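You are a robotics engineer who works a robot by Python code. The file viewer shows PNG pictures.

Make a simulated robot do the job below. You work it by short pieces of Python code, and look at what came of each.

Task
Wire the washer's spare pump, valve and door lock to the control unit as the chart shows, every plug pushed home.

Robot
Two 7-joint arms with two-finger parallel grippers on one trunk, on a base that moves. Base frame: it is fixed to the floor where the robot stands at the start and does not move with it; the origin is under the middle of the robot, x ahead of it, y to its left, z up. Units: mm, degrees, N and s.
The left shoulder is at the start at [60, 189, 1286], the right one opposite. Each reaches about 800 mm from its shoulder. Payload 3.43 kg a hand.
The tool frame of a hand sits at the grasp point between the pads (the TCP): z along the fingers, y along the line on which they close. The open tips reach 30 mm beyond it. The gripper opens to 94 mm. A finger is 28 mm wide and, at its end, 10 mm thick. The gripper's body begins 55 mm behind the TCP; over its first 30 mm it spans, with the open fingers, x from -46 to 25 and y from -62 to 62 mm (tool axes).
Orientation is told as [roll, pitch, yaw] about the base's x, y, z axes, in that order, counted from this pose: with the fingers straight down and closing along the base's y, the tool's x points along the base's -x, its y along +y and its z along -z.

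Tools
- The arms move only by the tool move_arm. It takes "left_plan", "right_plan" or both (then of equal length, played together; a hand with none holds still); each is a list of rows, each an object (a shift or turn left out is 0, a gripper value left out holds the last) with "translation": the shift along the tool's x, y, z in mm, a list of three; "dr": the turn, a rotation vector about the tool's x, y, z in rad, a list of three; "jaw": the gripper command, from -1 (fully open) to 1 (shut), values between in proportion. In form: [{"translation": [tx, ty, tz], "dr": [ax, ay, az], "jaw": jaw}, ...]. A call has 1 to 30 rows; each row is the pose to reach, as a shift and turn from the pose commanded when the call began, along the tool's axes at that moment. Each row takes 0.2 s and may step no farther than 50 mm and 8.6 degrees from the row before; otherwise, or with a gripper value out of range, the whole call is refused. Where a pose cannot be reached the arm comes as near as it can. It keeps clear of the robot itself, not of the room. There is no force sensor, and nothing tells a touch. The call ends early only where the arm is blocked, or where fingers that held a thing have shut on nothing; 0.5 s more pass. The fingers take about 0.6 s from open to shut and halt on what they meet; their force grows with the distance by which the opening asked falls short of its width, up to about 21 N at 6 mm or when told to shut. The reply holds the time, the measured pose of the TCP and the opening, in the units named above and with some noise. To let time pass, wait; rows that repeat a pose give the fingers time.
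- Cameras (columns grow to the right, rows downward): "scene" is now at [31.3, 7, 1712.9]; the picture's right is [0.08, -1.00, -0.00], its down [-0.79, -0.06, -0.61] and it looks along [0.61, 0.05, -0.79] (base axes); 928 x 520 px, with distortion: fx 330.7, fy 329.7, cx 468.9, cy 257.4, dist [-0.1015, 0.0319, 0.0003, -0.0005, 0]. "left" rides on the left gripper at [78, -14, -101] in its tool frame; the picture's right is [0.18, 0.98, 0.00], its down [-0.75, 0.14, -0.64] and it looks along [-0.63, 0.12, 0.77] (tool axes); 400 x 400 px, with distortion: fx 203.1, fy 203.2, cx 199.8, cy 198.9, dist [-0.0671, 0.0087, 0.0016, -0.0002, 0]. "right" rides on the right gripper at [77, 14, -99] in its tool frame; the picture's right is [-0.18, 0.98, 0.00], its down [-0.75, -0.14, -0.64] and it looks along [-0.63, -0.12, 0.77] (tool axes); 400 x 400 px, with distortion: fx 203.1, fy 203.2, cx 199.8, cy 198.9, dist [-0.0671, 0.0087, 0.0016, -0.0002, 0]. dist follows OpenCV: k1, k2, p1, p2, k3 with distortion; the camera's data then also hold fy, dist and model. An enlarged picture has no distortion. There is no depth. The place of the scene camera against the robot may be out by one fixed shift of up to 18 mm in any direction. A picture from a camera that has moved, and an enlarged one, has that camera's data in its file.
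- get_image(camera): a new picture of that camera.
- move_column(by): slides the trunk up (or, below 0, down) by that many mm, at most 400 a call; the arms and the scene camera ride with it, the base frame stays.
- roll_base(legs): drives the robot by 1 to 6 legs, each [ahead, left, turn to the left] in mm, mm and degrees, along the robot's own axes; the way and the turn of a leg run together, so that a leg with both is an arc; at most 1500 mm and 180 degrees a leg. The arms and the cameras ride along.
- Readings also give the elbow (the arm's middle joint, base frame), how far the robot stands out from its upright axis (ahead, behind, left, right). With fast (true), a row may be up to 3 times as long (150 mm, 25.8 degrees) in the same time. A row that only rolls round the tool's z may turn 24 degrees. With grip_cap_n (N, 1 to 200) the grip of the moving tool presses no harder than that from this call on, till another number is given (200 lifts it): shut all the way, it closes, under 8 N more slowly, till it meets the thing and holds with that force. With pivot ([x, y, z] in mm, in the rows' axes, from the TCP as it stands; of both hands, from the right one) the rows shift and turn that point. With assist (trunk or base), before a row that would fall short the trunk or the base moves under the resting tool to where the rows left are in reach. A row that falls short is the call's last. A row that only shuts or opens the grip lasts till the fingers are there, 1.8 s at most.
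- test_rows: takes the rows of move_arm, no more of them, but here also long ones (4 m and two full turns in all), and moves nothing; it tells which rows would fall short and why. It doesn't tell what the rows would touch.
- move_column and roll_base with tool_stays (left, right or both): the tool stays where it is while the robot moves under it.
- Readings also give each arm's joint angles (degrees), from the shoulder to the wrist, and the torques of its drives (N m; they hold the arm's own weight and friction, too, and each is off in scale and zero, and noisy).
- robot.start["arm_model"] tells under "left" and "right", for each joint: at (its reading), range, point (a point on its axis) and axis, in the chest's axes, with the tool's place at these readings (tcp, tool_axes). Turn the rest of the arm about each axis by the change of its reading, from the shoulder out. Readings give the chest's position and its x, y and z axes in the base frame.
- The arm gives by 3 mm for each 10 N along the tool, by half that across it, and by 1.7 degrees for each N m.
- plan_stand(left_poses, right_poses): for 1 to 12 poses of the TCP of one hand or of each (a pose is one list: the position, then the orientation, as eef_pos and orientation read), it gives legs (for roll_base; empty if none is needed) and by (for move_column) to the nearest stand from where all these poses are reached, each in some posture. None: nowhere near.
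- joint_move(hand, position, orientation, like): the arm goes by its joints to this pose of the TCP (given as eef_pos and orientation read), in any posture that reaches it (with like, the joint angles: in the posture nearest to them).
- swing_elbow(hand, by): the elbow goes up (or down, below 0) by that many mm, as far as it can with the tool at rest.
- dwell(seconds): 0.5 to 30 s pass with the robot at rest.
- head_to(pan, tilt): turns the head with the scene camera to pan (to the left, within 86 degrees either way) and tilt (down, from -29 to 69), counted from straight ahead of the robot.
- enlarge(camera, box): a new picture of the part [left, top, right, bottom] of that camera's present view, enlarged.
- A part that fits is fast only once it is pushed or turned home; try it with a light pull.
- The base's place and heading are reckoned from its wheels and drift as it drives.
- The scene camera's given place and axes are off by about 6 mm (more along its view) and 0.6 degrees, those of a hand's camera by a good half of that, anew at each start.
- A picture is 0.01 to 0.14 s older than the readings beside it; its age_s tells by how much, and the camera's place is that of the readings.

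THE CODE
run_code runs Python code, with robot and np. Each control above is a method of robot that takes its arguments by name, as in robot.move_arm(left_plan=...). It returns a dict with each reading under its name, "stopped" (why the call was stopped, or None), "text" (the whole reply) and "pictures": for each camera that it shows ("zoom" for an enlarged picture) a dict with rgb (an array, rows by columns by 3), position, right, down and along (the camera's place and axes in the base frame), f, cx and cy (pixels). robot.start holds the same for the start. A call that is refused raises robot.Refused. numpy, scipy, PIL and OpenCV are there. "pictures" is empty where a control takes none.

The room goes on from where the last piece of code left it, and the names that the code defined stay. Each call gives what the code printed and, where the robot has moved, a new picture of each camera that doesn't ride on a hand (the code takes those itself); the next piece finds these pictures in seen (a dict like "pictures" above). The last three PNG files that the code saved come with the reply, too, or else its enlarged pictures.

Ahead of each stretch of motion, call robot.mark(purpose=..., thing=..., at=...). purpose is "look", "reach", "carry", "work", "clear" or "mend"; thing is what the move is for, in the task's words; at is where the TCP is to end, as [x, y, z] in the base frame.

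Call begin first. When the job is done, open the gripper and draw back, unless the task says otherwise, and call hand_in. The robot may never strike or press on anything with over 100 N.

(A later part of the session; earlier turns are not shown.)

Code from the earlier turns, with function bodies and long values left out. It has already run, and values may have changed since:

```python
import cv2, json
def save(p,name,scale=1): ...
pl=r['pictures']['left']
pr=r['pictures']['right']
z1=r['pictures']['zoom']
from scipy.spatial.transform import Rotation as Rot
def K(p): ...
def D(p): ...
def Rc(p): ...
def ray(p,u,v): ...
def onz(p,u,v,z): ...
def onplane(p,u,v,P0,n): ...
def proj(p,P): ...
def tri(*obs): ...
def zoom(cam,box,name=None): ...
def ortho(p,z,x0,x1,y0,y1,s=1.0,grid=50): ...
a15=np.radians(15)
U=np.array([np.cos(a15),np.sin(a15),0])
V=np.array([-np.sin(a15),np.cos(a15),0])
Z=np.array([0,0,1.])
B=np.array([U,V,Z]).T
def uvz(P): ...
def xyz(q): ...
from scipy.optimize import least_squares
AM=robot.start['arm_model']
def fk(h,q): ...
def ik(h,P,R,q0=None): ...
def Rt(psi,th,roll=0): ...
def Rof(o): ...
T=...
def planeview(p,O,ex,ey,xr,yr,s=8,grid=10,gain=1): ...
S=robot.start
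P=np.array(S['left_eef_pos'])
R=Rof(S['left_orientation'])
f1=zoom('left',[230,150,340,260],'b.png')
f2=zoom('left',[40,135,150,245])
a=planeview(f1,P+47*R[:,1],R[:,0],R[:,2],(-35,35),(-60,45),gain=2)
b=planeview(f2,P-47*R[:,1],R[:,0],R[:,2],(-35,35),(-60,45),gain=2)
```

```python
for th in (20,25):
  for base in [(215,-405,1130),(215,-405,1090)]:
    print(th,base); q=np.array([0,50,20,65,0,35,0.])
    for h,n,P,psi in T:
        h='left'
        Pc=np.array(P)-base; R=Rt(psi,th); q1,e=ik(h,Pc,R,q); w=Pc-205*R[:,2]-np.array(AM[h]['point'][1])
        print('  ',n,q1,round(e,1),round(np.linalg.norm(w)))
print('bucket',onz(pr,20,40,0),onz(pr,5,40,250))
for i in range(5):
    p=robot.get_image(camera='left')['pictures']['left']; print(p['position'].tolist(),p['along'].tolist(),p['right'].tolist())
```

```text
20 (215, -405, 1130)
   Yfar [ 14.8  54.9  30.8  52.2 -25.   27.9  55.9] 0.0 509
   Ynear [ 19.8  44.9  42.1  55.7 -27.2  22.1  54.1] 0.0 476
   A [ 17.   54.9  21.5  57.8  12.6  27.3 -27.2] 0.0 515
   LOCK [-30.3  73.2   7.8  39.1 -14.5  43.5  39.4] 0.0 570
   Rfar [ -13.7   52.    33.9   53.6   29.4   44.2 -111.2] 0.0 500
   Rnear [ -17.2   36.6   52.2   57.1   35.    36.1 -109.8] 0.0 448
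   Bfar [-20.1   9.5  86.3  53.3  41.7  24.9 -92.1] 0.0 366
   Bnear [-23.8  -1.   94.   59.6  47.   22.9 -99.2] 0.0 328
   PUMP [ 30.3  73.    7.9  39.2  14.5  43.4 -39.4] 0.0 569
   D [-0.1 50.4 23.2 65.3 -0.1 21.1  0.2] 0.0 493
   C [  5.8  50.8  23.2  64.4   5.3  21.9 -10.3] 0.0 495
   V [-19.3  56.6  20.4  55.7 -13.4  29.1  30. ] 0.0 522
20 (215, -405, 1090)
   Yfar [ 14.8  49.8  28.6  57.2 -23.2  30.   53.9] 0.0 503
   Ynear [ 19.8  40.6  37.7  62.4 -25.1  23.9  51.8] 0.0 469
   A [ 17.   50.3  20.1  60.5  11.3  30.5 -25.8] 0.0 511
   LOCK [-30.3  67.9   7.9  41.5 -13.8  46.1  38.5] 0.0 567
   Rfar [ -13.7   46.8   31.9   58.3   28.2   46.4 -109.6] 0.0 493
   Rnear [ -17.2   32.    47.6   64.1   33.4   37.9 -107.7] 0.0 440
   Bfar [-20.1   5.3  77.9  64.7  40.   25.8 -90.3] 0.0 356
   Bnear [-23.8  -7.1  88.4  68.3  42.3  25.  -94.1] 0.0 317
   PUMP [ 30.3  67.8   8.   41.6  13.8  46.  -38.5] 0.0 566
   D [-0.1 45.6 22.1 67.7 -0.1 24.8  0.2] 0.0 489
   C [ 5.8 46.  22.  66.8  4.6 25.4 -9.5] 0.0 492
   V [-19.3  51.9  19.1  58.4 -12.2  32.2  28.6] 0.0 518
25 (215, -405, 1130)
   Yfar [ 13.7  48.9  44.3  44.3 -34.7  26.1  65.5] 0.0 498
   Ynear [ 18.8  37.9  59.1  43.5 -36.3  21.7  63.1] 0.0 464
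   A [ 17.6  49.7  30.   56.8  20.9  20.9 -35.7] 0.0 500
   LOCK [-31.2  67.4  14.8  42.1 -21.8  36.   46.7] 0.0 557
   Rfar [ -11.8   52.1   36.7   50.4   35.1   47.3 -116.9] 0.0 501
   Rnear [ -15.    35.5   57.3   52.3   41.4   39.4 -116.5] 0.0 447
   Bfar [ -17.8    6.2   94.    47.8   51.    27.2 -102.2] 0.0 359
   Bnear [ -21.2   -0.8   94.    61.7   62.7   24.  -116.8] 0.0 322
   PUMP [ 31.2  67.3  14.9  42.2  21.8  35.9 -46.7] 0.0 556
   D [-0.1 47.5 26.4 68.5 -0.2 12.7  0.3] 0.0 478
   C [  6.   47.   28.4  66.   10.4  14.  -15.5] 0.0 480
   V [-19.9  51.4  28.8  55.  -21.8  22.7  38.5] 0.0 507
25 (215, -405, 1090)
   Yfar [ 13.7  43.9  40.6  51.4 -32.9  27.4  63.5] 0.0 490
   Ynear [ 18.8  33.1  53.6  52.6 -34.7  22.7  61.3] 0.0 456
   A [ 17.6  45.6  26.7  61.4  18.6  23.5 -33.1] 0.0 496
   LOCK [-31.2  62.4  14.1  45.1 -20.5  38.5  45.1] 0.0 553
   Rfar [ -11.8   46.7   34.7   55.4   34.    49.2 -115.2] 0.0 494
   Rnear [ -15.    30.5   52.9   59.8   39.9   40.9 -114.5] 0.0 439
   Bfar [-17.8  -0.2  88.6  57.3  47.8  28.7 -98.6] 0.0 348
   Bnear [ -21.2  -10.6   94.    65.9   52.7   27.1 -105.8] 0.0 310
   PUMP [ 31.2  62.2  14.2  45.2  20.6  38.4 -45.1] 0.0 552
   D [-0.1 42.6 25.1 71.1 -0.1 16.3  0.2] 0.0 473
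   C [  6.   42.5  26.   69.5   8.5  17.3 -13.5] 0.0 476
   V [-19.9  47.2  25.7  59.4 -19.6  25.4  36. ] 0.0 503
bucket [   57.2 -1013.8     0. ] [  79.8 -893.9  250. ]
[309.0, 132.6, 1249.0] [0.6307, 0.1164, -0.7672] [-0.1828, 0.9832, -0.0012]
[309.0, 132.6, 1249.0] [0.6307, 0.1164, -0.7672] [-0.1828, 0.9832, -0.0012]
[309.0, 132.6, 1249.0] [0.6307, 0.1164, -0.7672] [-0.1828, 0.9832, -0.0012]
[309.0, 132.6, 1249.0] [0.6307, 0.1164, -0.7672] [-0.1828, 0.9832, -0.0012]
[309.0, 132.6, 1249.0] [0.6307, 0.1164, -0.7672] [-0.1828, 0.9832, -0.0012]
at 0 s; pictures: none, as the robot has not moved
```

```python
tgt=xyz([212,-405,0])-np.array([1,0.5,0])
ph=np.radians(15); d=Rot.from_euler('z',-ph/2).apply(tgt)/(np.sin(ph/2)/(ph/2)); print(tgt,d)
robot.mark(purpose='reach',thing='yellow lead',at=xyz([212+385,-405+147,995]).tolist())
r=robot.roll_base(legs=[[float(d[0]),float(d[1]),15]]); print(r['text'])
if not r['stopped']:
    r=robot.move_column(by=-155); print(r['text'])
S=r
```

```text
[ 308.6 -336.8    0. ] [ 262.7 -375.3    0. ]
time_s: 3.3
left_eef_pos: [634.7, -94.0, 1151.1]
left_orientation: [-0.1, -0.1, 14.4]
left_width: 94.2
left_joint angles: [-8.6, 14.7, 17.4, 113.0, -0.5, 35.3, 9.0]
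left_joint torques: [-1.42, -9.38, -5.57, -3.08, 0.1, 0.06, 0.09]
left_elbow: [465.3, -124.4, 1550.2]
right_eef_pos: [640.0, -402.9, 1112.6]
right_orientation: [-0.1, 0.1, 14.4]
right_width: 94.0
right_joint angles: [-6.0, 2.8, 33.5, 121.8, 1.1, 22.2, 4.9]
right_joint torques: [0.07, -7.48, -6.92, -3.47, 0.06, -0.05, 0.02]
right_elbow: [527.6, -456.3, 1553.5]
trunk travel left (down, up): [-858.0, 132.0]
robot x, y, heading: [302.3, -335.5, 14.3]
stands out: [431.0, 265.0, 274.0, 259.0]
chest position: [288.2, -326.4, 1286.8]
chest axes: [[0.9684, 0.2494, 0.0075], [-0.2493, 0.9684, -0.0083], [-0.0093, 0.0061, 0.9999]]
head pan, tilt: [4.5, 52.0]
time_s: 5.8
left_eef_pos: [636.5, -94.7, 994.7]
left_orientation: [-0.1, 0.0, 14.4]
left_width: 94.2
left_joint angles: [-8.5, 14.6, 17.5, 113.2, -0.5, 35.1, 8.9]
left_joint torques: [-1.42, -9.3, -5.17, -3.11, 0.05, -0.01, 0.11]
left_elbow: [462.9, -122.5, 1400.8]
right_eef_pos: [641.8, -403.8, 957.9]
right_orientation: [-0.1, 0.1, 14.4]
right_width: 94.0
right_joint angles: [-6.1, 2.5, 33.8, 121.8, 1.1, 22.3, 5.0]
right_joint torques: [0.25, -7.5, -6.71, -3.44, 0.15, -0.1, 0.01]
right_elbow: [527.0, -456.4, 1399.0]
trunk travel left (down, up): [-703.0, 287.0]
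robot x, y, heading: [302.2, -335.5, 14.3]
stands out: [431.0, 265.0, 272.0, 258.0]
chest position: [290.6, -327.8, 1131.4]
chest axes: [[0.9684, 0.2494, 0.007], [-0.2493, 0.9684, -0.0078], [-0.0088, 0.0058, 0.9999]]
head pan, tilt: [4.5, 52.0]
at 6 s; pictures: scene
```

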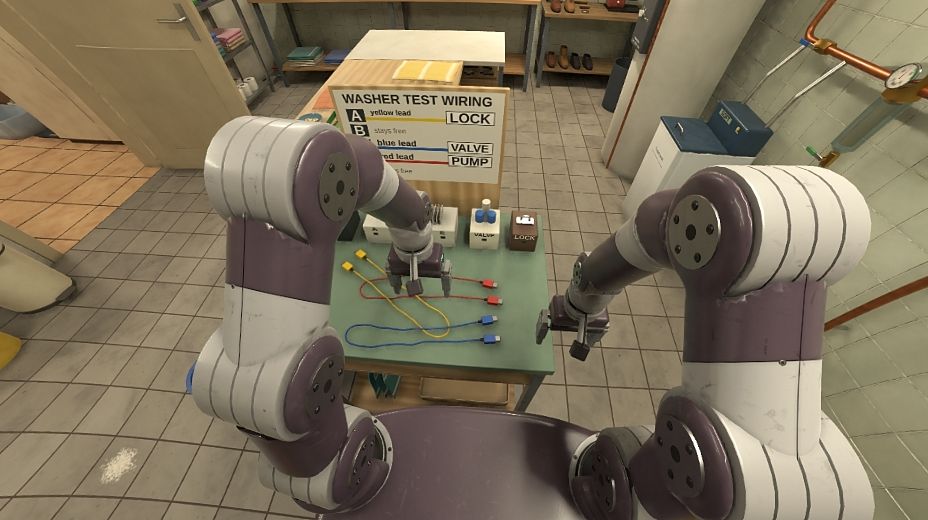

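```python
PIC={}
def around(cam,P,half,name=None,key=None):
    p=robot.get_image(camera=cam)['pictures'][cam]
    u,v=proj(p,P)[0]; H,W=p['rgb'].shape[:2]; hx=half; hy=half*H/W
    u=np.clip(u,hx,W-hx); v=np.clip(v,hy,H-hy)
    z=zoom(cam,[u-hx,v-hy,u+hx,v+hy],name)
    if key: PIC[key]=z
    return z
around('scene',xyz([780,-20,808]),77,'a.png','s1_Y')
around('scene',xyz([650,-410,808]),77,'b.png','s1_RB')
p=robot.get_image(camera='left')['pictures']['left']; PIC['l1']=p; save(p,'c.png',2)
around('scene',xyz([855,-420,845]),77,None,'s1_VL');
```

```text
at 6 s; pictures: a.png, b.png, c.png
```

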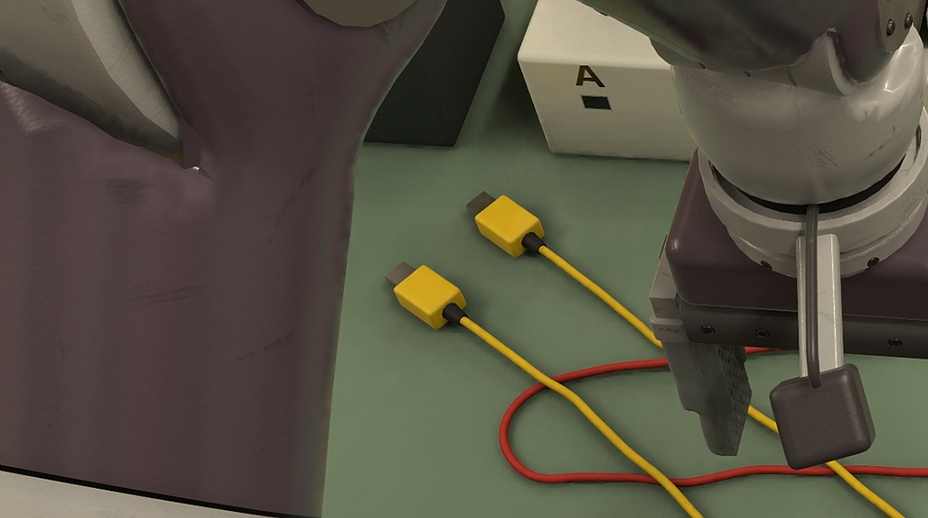

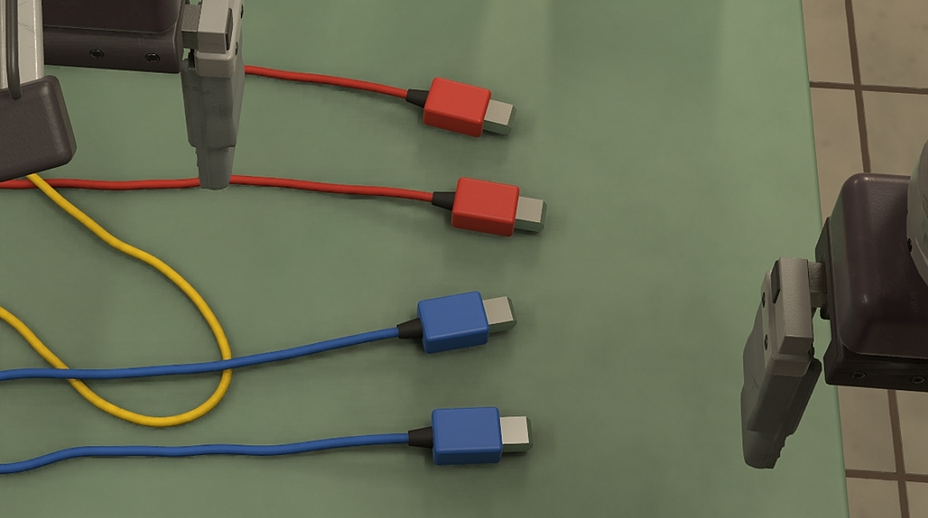

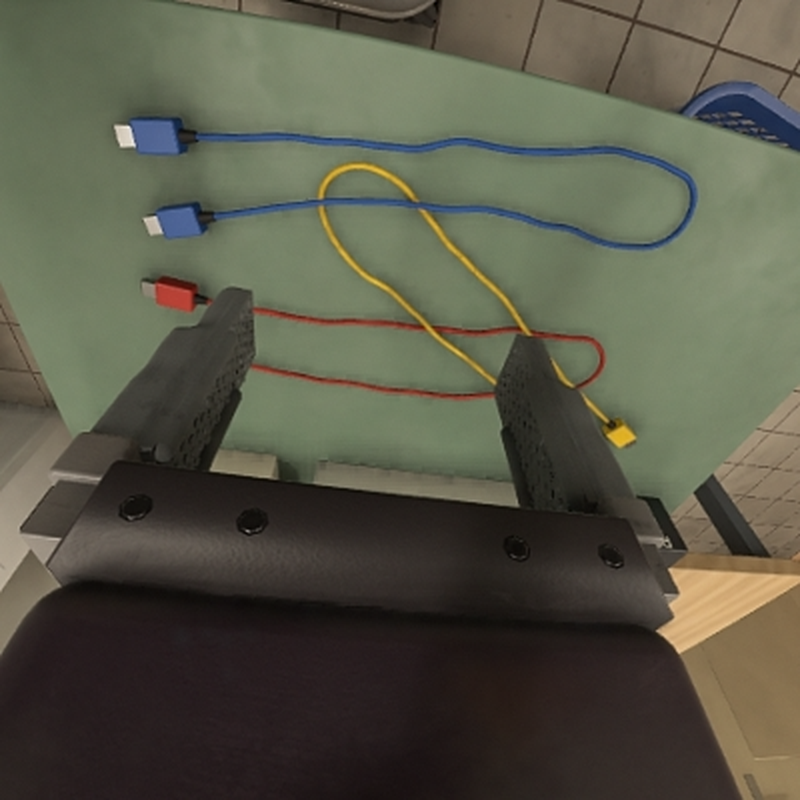

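```python
PIC['l1_B']=zoom('left',[45,50,120,125],'a.png')
PIC['l1_Y']=zoom('left',[275,180,342,247],'b.png')
PIC['l1_R']=zoom('left',[55,112,122,179],'c.png')
p=PIC['s1_Y']
for n,c in dict(Yf=[(474,216),(503,195),(543,221),(512,243)],Yn=[(393,288),(425,264),(463,291),(431,317)]).items():
    Q=np.array([uvz(onz(p,*uv,816)) for uv in c]); print(n,Q,Q.mean(0))
p=PIC['s1_RB']
for n,c in dict(Bn=[(433,408),(499,407),(502,454),(433,455)]).items():
    Q=np.array([uvz(onz(p,*uv,816)) for uv in c]); print(n,Q,Q.mean(0))
```

```text
Yf [[800.7 -15.6 816. ]
 [815.2 -26.2 816. ]
 [800.2 -50.6 816. ]
 [785.3 -39.1 816. ]] [800.3 -32.9 816. ]
Yn [[753.7  10.6 816. ]
 [769.2  -0.4 816. ]
 [754.5 -23.5 816. ]
 [738.1 -12.8 816. ]] [753.9  -6.5 816. ]
Bn [[ 573.3 -400.3  816. ]
 [ 575.7 -427.4  816. ]
 [ 555.3 -429.   816. ]
 [ 552.8 -401.1  816. ]] [ 564.3 -414.5  816. ]
at 6 s; pictures: a.png, b.png, c.png
```

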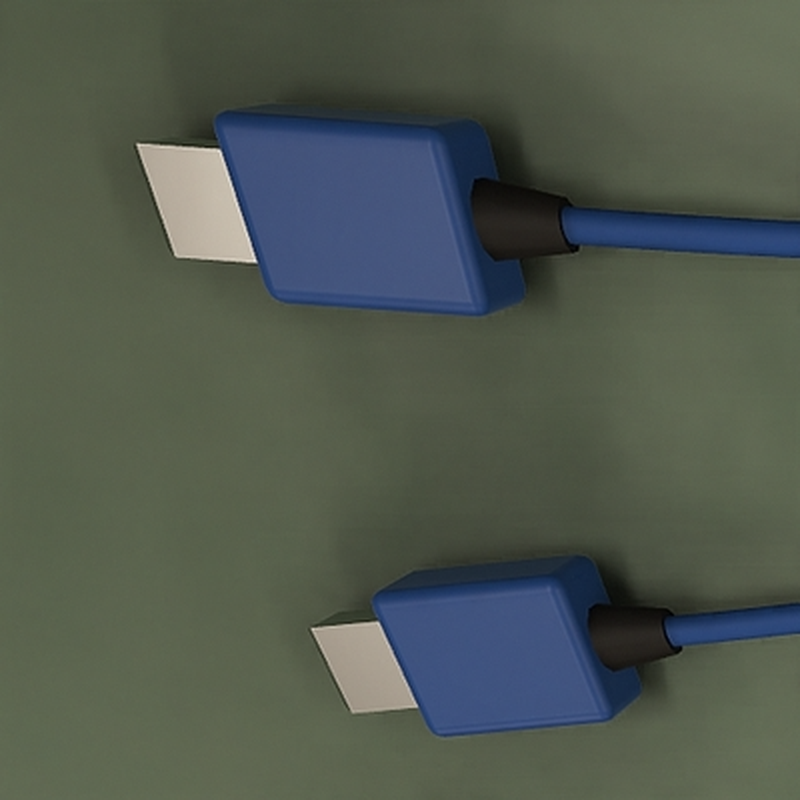

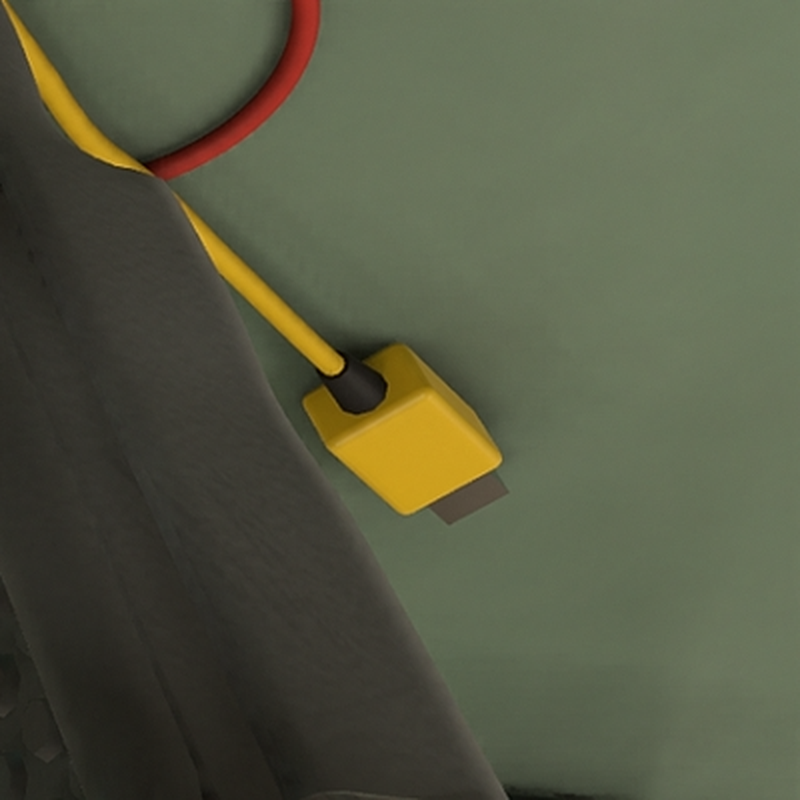

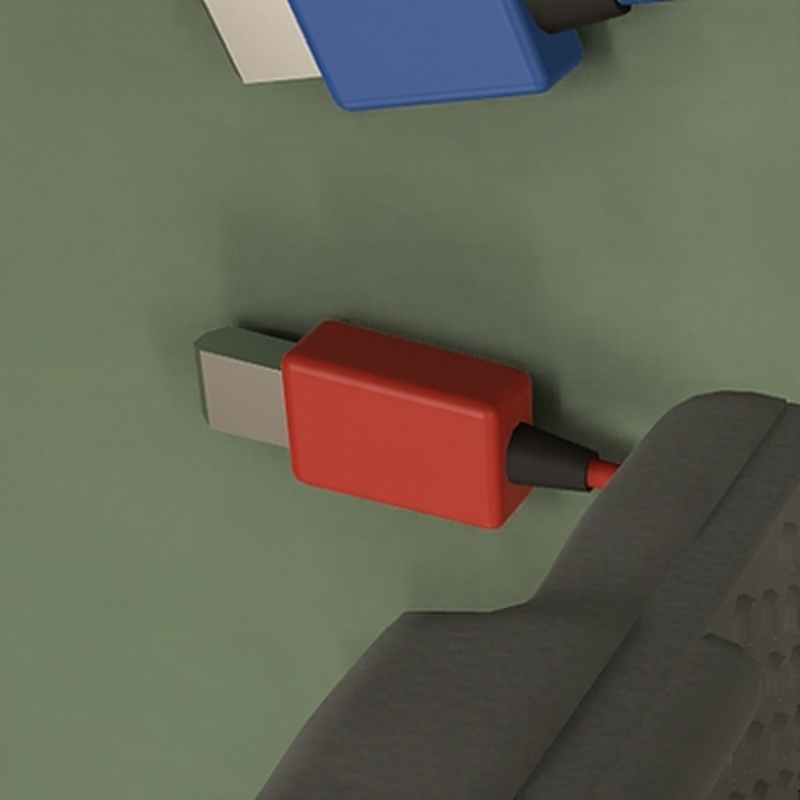

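```python
from scipy.spatial.transform import Slerp
from scipy.interpolate import PchipInterpolator
def pose(s=None):
    s=s or S; return np.array(s['left_eef_pos'],float),Rof(s['left_orientation'])
def jw(w): return float(np.clip(1-2*w/94,-1,1))
def rowsfor(poses,jaw=None):
    P0,R0=pose(); rows=[]
    for i,(P,R) in enumerate(poses):
        r=dict(translation=(R0.T@(P-P0)).tolist(),dr=Rot.from_matrix(R0.T@R).as_rotvec().tolist())
        j=jaw[i] if isinstance(jaw,(list,np.ndarray)) else jaw
        if j is not None: r['jaw']=float(j)
        rows.append(r)
    return rows
def path(wps,step=40,dang=7.5,nmin=1):
    P0,R0=pose(); Ps=[P0]+[np.array(w[0],float) for w in wps]; Rs=[R0]+[w[1] for w in wps]
    c=[0]
    for i in range(1,len(Ps)):
        c.append(c[-1]+max(np.linalg.norm(Ps[i]-Ps[i-1])/step,np.degrees(Rot.from_matrix(Rs[i-1].T@Rs[i]).magnitude())/dang,1e-3))
    c=np.array(c); fp=PchipInterpolator(c,np.array(Ps)@B); fr=Slerp(c,Rot.from_matrix(np.array(Rs)))
    n=max(nmin,int(np.ceil(c[-1])))
    while True:
        w=np.minimum(1,np.minimum(np.arange(1,n+1),np.arange(n,0,-1))/2.5); t=np.minimum(np.cumsum(w)/w.sum()*c[-1],c[-1])
        out=[(B@fp(x),fr(x).as_matrix()) for x in t]; al=[(P0,R0)]+out
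        ds=max(np.linalg.norm(a[0]-b[0]) for a,b in zip(al,al[1:])); da=max(np.degrees(Rot.from_matrix(a[1].T@b[1]).magnitude()) for a,b in zip(al,al[1:]))
        if ds<=min(49,step*1.2) and da<=8.4: return out
        n+=1
def show():
    P,R=pose(); print('t',S['time_s'],'stop',S['stopped'],'uvz',uvz(P),'ori',S['left_orientation'],'w',S['left_width'],'\n   q',S['left_joint angles'],'tq',S['left_joint torques'],'chest',S['chest position'])
def run(rows,**kw):
    global S
    S=robot.move_arm(left_plan=rows,**kw); show()
    if S['stopped']: print(S['text'])
    return S
def go(wps,jaw=None,step=40,dang=7.5,nmin=1,**kw):
    return run(rowsfor(path(wps,step,dang,nmin),jaw),**kw)
def test(wps,step=40):
    print(robot.test_rows(left_plan=rowsfor(path(wps,step)))['text'])
TH=20
test([(xyz([832,-502,872]),Rt(15,TH))]); test([(xyz([830,69,872]),Rt(15,TH))])
Rg=Rt(15+56,TH); Pg=xyz([800,-33,807])-30*Rg[:,2]
W=[(Pg-75*Rg[:,2],Rg)]
test(W)
```

```text
every row is in reach
every row is in reach
every row is in reach
at 6 s; pictures: scene
```

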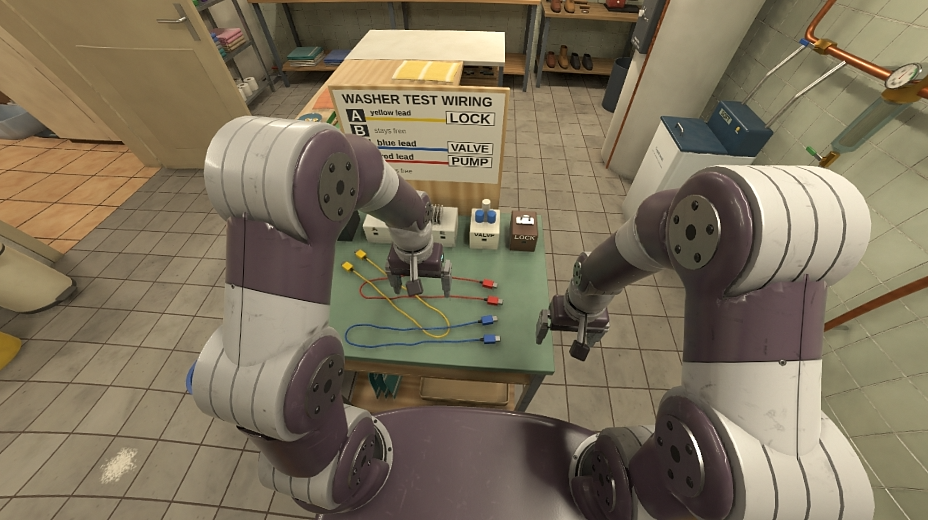

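```python
robot.mark(purpose='reach',thing='yellow lead, first plug',at=Pg.tolist())
go([(xyz([695,-160,945]),Rt(15+28,16))],jaw=jw(70))
p=robot.get_image(camera='left')['pictures']['left']; PIC['l2']=p; save(p,'a.png',2); S2=S
around('left',xyz([800,-33,807]),34,'b.png','l2_Yf');around('left',xyz([754,-6,807]),34,None,'l2_Yn')
around('left',xyz([853,-67,845]),34,'c.png','l2_A')
for n,v in dict(B=-117,C=-167,D=-217,E=-267,P=69).items(): around('left',xyz([853,v,845]),34,None,'l2_'+n)
```

```text
t 8.0 stop None uvz [ 696.7 -161.4  945.6] ori [0.1, -16.0, 43.2] w 69.8 
   q [2.9, 26.7, 22.8, 98.1, -22.5, 19.8, 46.1] tq [-1.63, -12.37, -6.57, -2.94, -0.05, -0.11, 0.14] chest [290.8, -327.4, 1131.3]
at 8 s; pictures: scene, a.png, b.png, c.png
```

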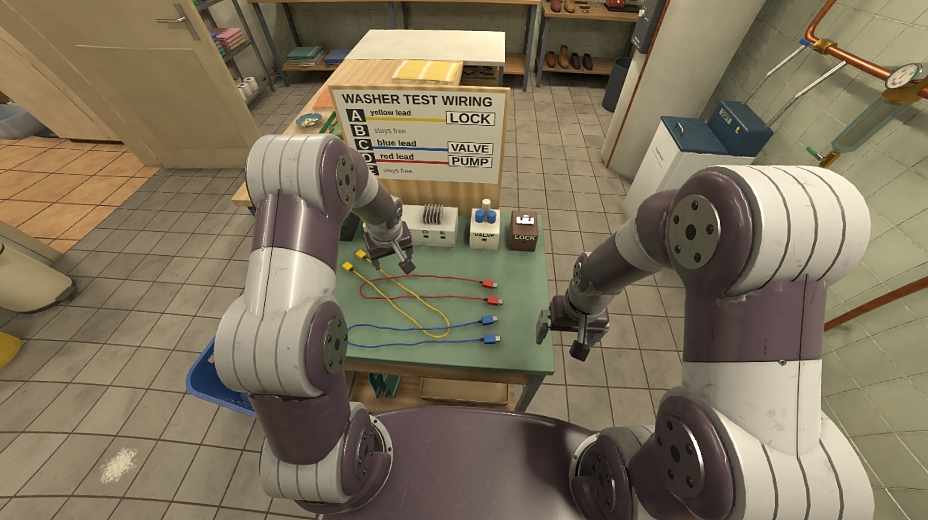

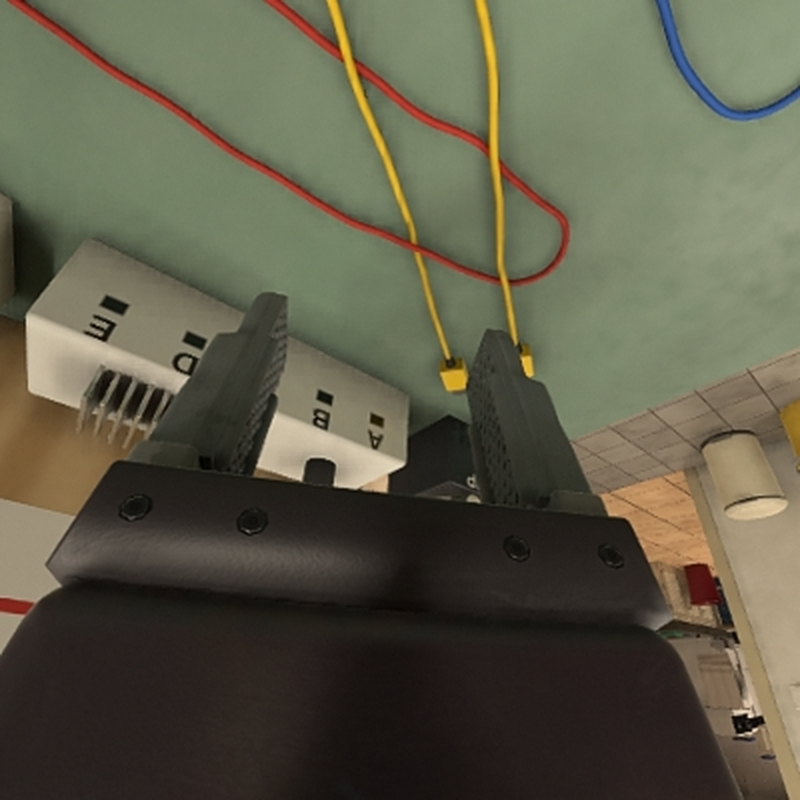

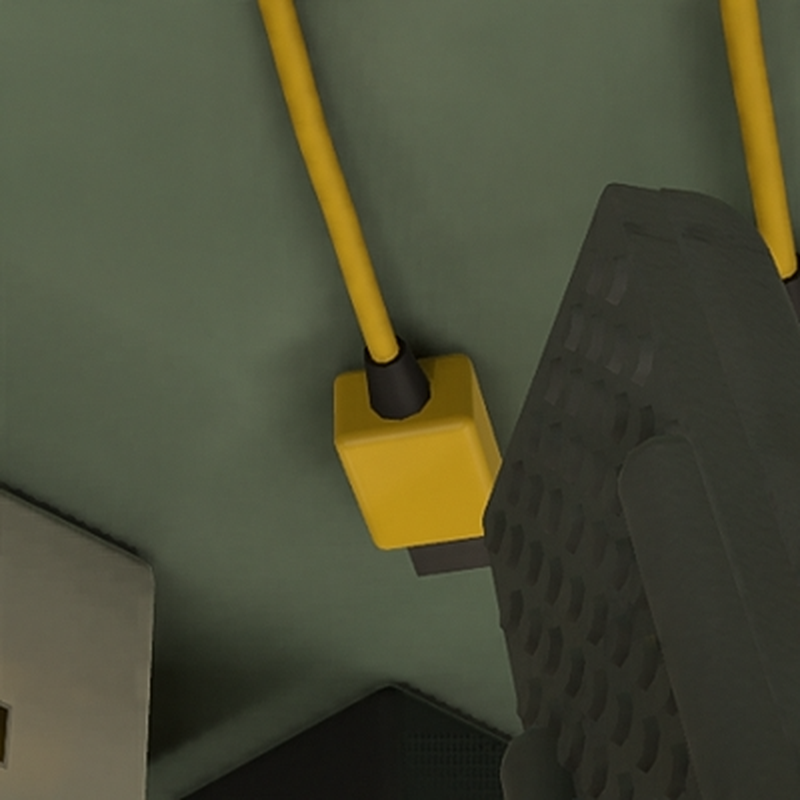

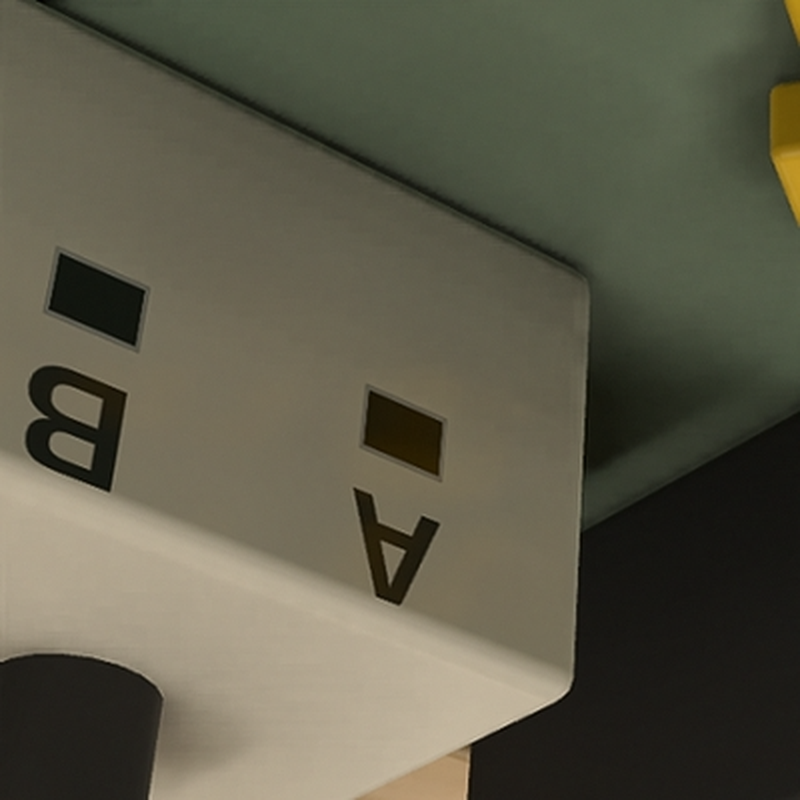

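```python
def fingerpics(tag):
    P,R=pose(); w=S['left_width']/2
    around('left',P+R@np.array([0,w,22]),34,None,tag+'_fp'); around('left',P+R@np.array([0,-w,22]),34,None,tag+'_fm')
    PIC[tag+'_fp']['S']=S; PIC[tag+'_fm']['S']=S
fingerpics('l2')
around('scene',xyz([855,-250,845]),77,None,'s2_DE')
print(uvz(tri((PIC['l2_Yf'],384/2,350/2),(PIC['s1_Y'],540,248))[0]))
go([(Pg-62*Rg[:,2],Rg)],jaw=jw(44))
p=robot.get_image(camera='left')['pictures']['left']; PIC['l3']=p; save(p,'a.png',2); S3=S
around('left',xyz([800,-33,807]),34,'b.png','l3_Yf');around('left',xyz([754,-6,807]),34,None,'l3_Yn')
around('left',xyz([853,-67,845]),34,'c.png','l3_A')
for n,v in dict(B=-117,C=-167,D=-217,P=69).items(): around('left',xyz([853,v,845]),34,None,'l3_'+n)
fingerpics('l3')
```

```text
[777.4 -57.4 824.6]
t 9.4 stop None uvz [780.  -60.5 890.6] ori [0.0, -19.7, 70.8] w 44.2 
   q [10.8, 49.9, 18.7, 68.9, -28.2, 31.8, 68.1] tq [-2.05, -16.16, -7.14, -3.47, -0.2, -0.15, 0.12] chest [291.4, -327.3, 1133.0]
at 9 s; pictures: scene, a.png, b.png, c.png
```

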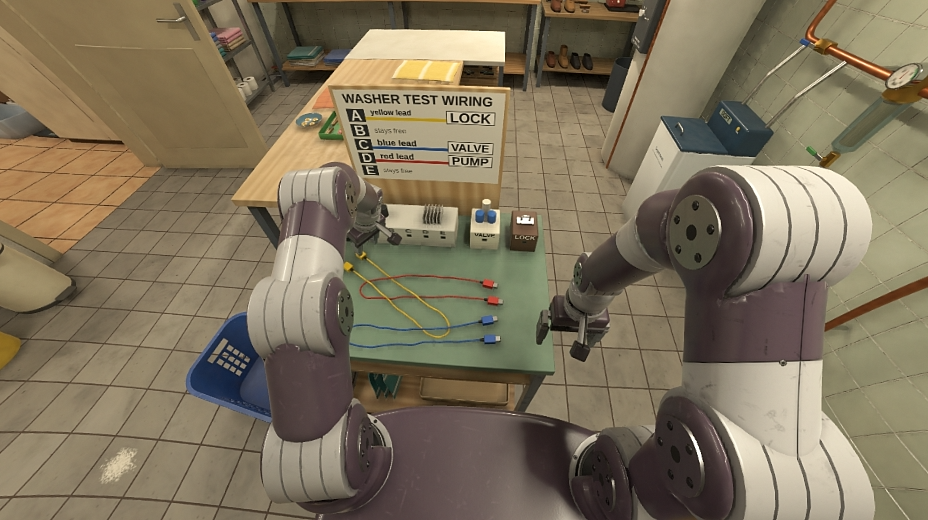

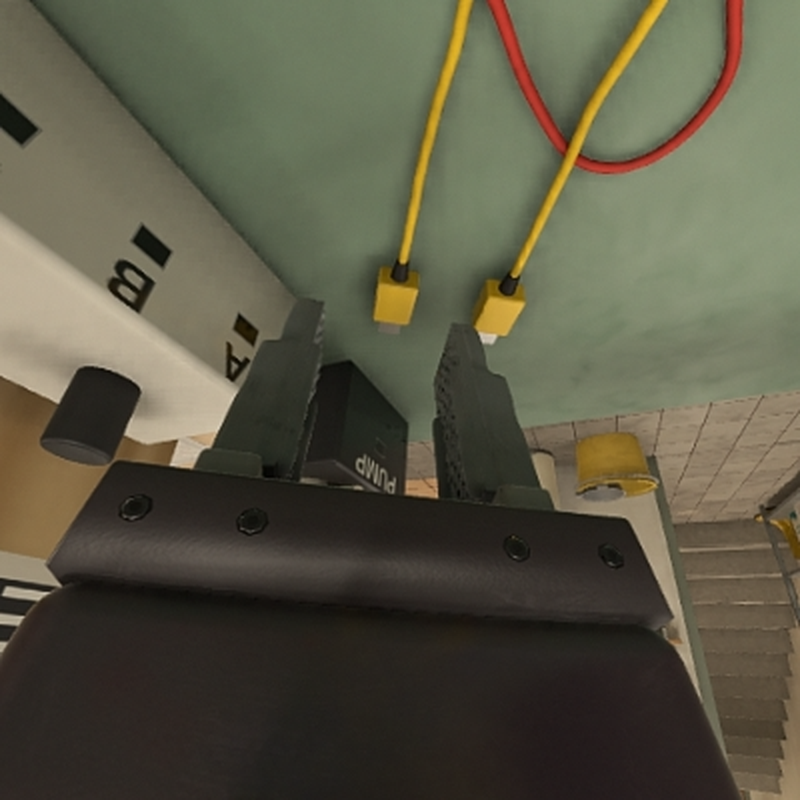

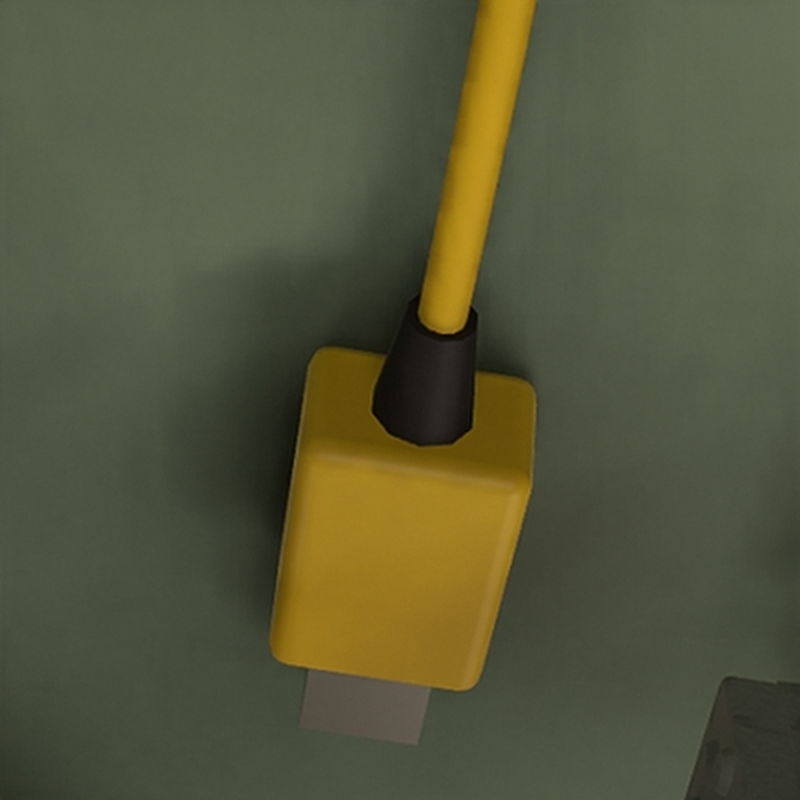

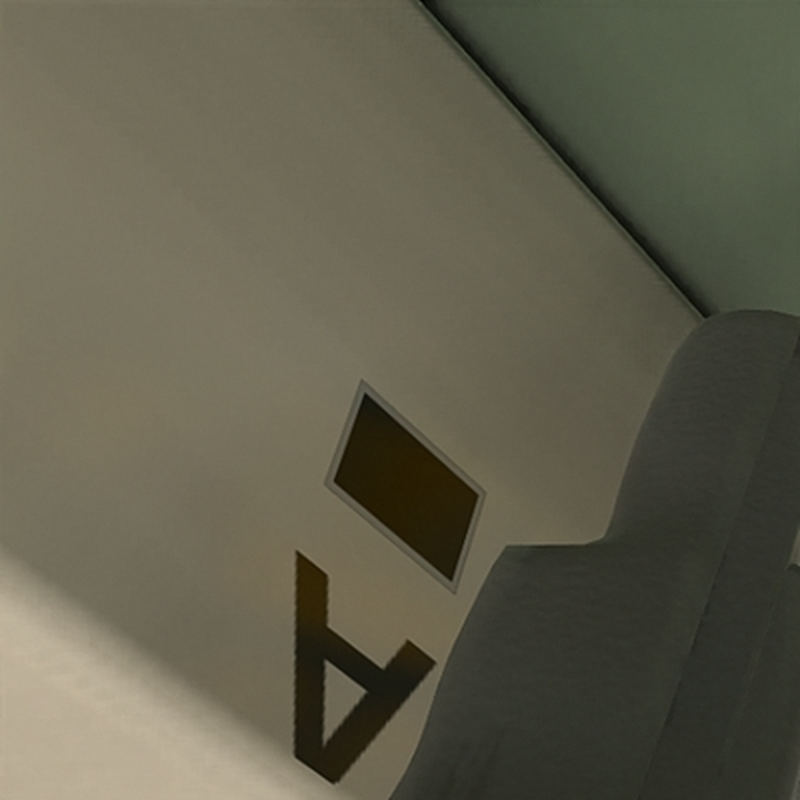

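```python
around('scene',xyz([855,-160,845]),77,None,'s3_CU'); around('scene',xyz([855,-420,845]),77,None,'s3_VL')
P,R=pose(); around('scene',P,77,'c.png','s3_hand')
PIC['l0_fp']=f1; PIC['l0_fm']=f2; f1['S']=f2['S']=robot.start
def mont(keys,n,gain=1,name='a.png',scale=1):
    ims=[np.clip((PIC[k]['rgb'] if isinstance(k,str) else k).astype(float)*gain,0,255).astype(np.uint8) for k in keys]
    while len(ims)%n: ims.append(np.zeros_like(ims[0]))
    save(np.vstack([np.hstack(ims[i:i+n]) for i in range(0,len(ims),n)]),name,scale)
mont(['l0_fp','l2_fp','l3_fp','l0_fm','l2_fm','l3_fm'],3,1.8)
mont(['l2_B','l2_D','l2_E','l3_B','l3_C','l3_P'],3,1.3,'b.png')
```

```text
at 9 s; pictures: c.png, a.png, b.png
```

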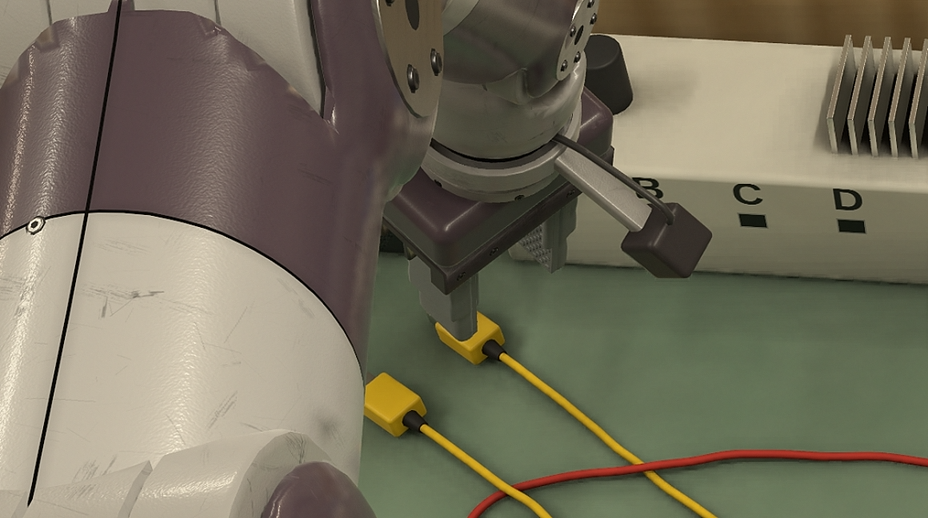

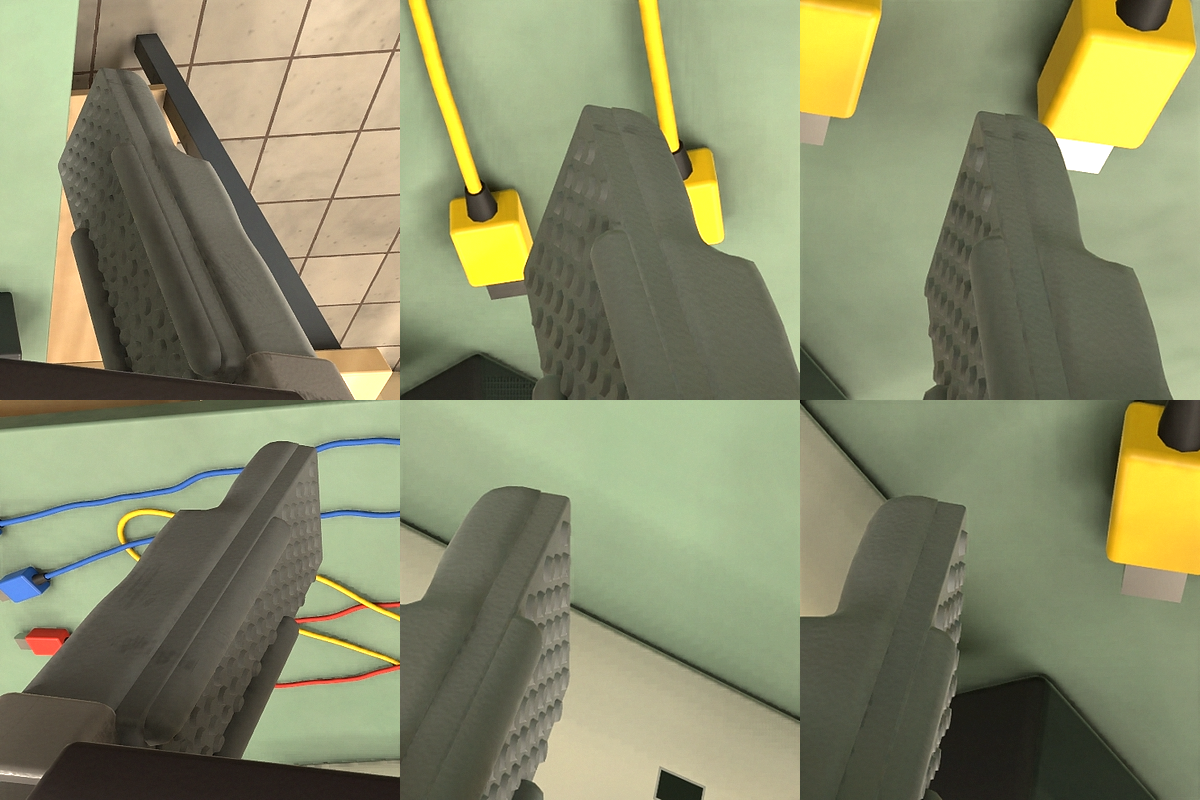

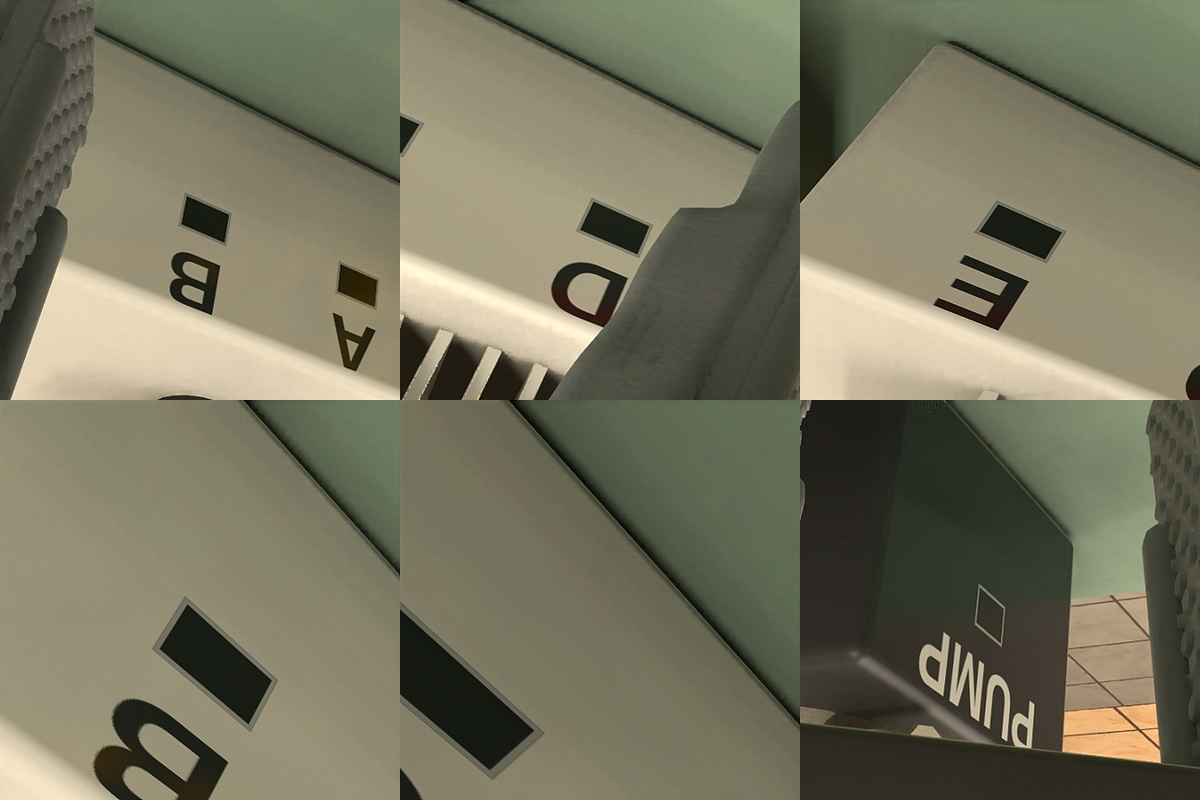

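```python
from scipy.ndimage import map_coordinates, gaussian_filter
for s,p in [(robot.start,pl),(S2,PIC['l2']),(S3,PIC['l3']),(S3,PIC['l3_A'])]:
    P,R=pose(s); print(np.round(R.T@(p['position']-P),2).tolist(),np.round(R.T@Rc(p),4).tolist())
def refine_quad(p,q,rng=2.5,ch=None,frac=(.12,.88)):
    g=gaussian_filter(p['rgb'].astype(float).mean(2) if ch is None else p['rgb'][...,ch].astype(float),0.6); q=np.array(q,float)
    for it in range(2):
        c=q.mean(0); L=[]
        for i in range(4):
            a,b=q[i],q[(i+1)%4]; t=(b-a)/np.linalg.norm(b-a); n=np.array([t[1],-t[0]]); n*=np.sign(n@(a-c)); pts=[]
            for s in np.linspace(*frac,20):
                m=a+s*(b-a); ds=np.arange(-rng,rng+.01,.1); X=m+ds[:,None]*n
                pr_=map_coordinates(g,[X[:,1],X[:,0]],order=3,mode='nearest'); pts.append(m+ds[np.argmax(np.gradient(pr_))]*n)
            vx,vy,x0,y0=cv2.fitLine(np.array(pts,np.float32),cv2.DIST_HUBER,0.3,.01,.01).ravel(); L.append(np.cross([x0,y0,1],[x0+vx,y0+vy,1]))
        q=np.array([np.cross(L[i-1],L[i]) for i in range(4)]); q=q[:,:2]/q[:,2:]
    return q
SG=np.array([(1,1),(-1,1),(-1,-1),(1,-1)])
def order_quad(p,q):
    w=np.array([uvz(onplane(p,*x,xyz([850,0,0]),U)) for x in q])[:,1:]; w-=w.mean(0)
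    return np.array([q[np.argmax(w@s)] for s in SG])
def sock(p,seed,dthr=22):
    g=gaussian_filter(p['rgb'][...,2].astype(float),0.7); x,y=int(seed[0]),int(seed[1])
    n,lab=cv2.connectedComponents((g<g[y,x]+dthr).astype(np.uint8),connectivity=4); m=(lab==lab[y,x]).astype(np.uint8)
    c=cv2.convexHull(max(cv2.findContours(m,0,1)[0],key=len))
    for e in np.arange(1,10,.5):
        q=cv2.approxPolyDP(c,e,True)[:,0]
        if len(q)==4: break
    return order_quad(p,refine_quad(p,q))
SO=[] # (pickey, socket, quad)
for k,n,sd in [('l2_A','A',(202,216)),('l2_B','B',(205,219)),('l2_D','D',(215,227)),('l2_E','E',(220,232)),('l3_A','A',(203,243)),('l3_B','B',(215,264)),('s1_Y','A',(596,102)),('s3_hand','C',(752,221)),('s3_hand','D',(851,226))]:
    q=sock(PIC[k],sd); SO.append((k,n,q)); print(k,n,q.ravel())
save(PIC['s3_CU'],'a.png'); save(PIC['s3_VL'],'b.png');save(PIC['l3_Yn'],'c.png',2)
```

```text
[76.98, -13.9, -100.67] [[0.1828, -0.753, -0.632], [0.9832, 0.141, 0.1164], [0.0015, -0.6427, 0.7661]]
[77.97, -13.59, -100.51] [[0.1835, -0.7531, -0.6318], [0.983, 0.1408, 0.1176], [0.0005, -0.6426, 0.7662]]
[76.91, -14.04, -101.46] [[0.1843, -0.7541, -0.6302], [0.9829, 0.142, 0.1175], [0.0007, -0.6411, 0.7674]]
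[76.91, -14.04, -101.46] [[0.1843, -0.7541, -0.6302], [0.9829, 0.142, 0.1175], [0.0007, -0.6411, 0.7674]]
l2_A A [218.8 237.7 181.3 221.7 184.1 194.4 221.  210.7]
l2_B B [223.8 242.2 180.9 223.7 186.3 195.6 228.7 214.3]
l2_D D [236.9 253.9 179.6 229.4 193.1 201.1 248.9 225.9]
l2_E E [244.3 259.1 179.  231.  197.8 203.8 261.4 232. ]
l3_A A [225.3 290.7 166.1 240.4 181.9 195.6 239.1 247.2]
l3_B B [248.  324.  158.9 248.4 187.  203.8 271.4 280.1]
s1_Y A [580.6  95.1 606.4  96.6 610.5 109.  584.8 107.6]
s3_hand C [738.  213.1 764.2 214.8 766.5 227.1 740.6 225.5]
s3_hand D [837.  219.  863.3 220.2 865.  232.9 838.8 231.3]
at 9 s; pictures: a.png, b.png, c.png
```

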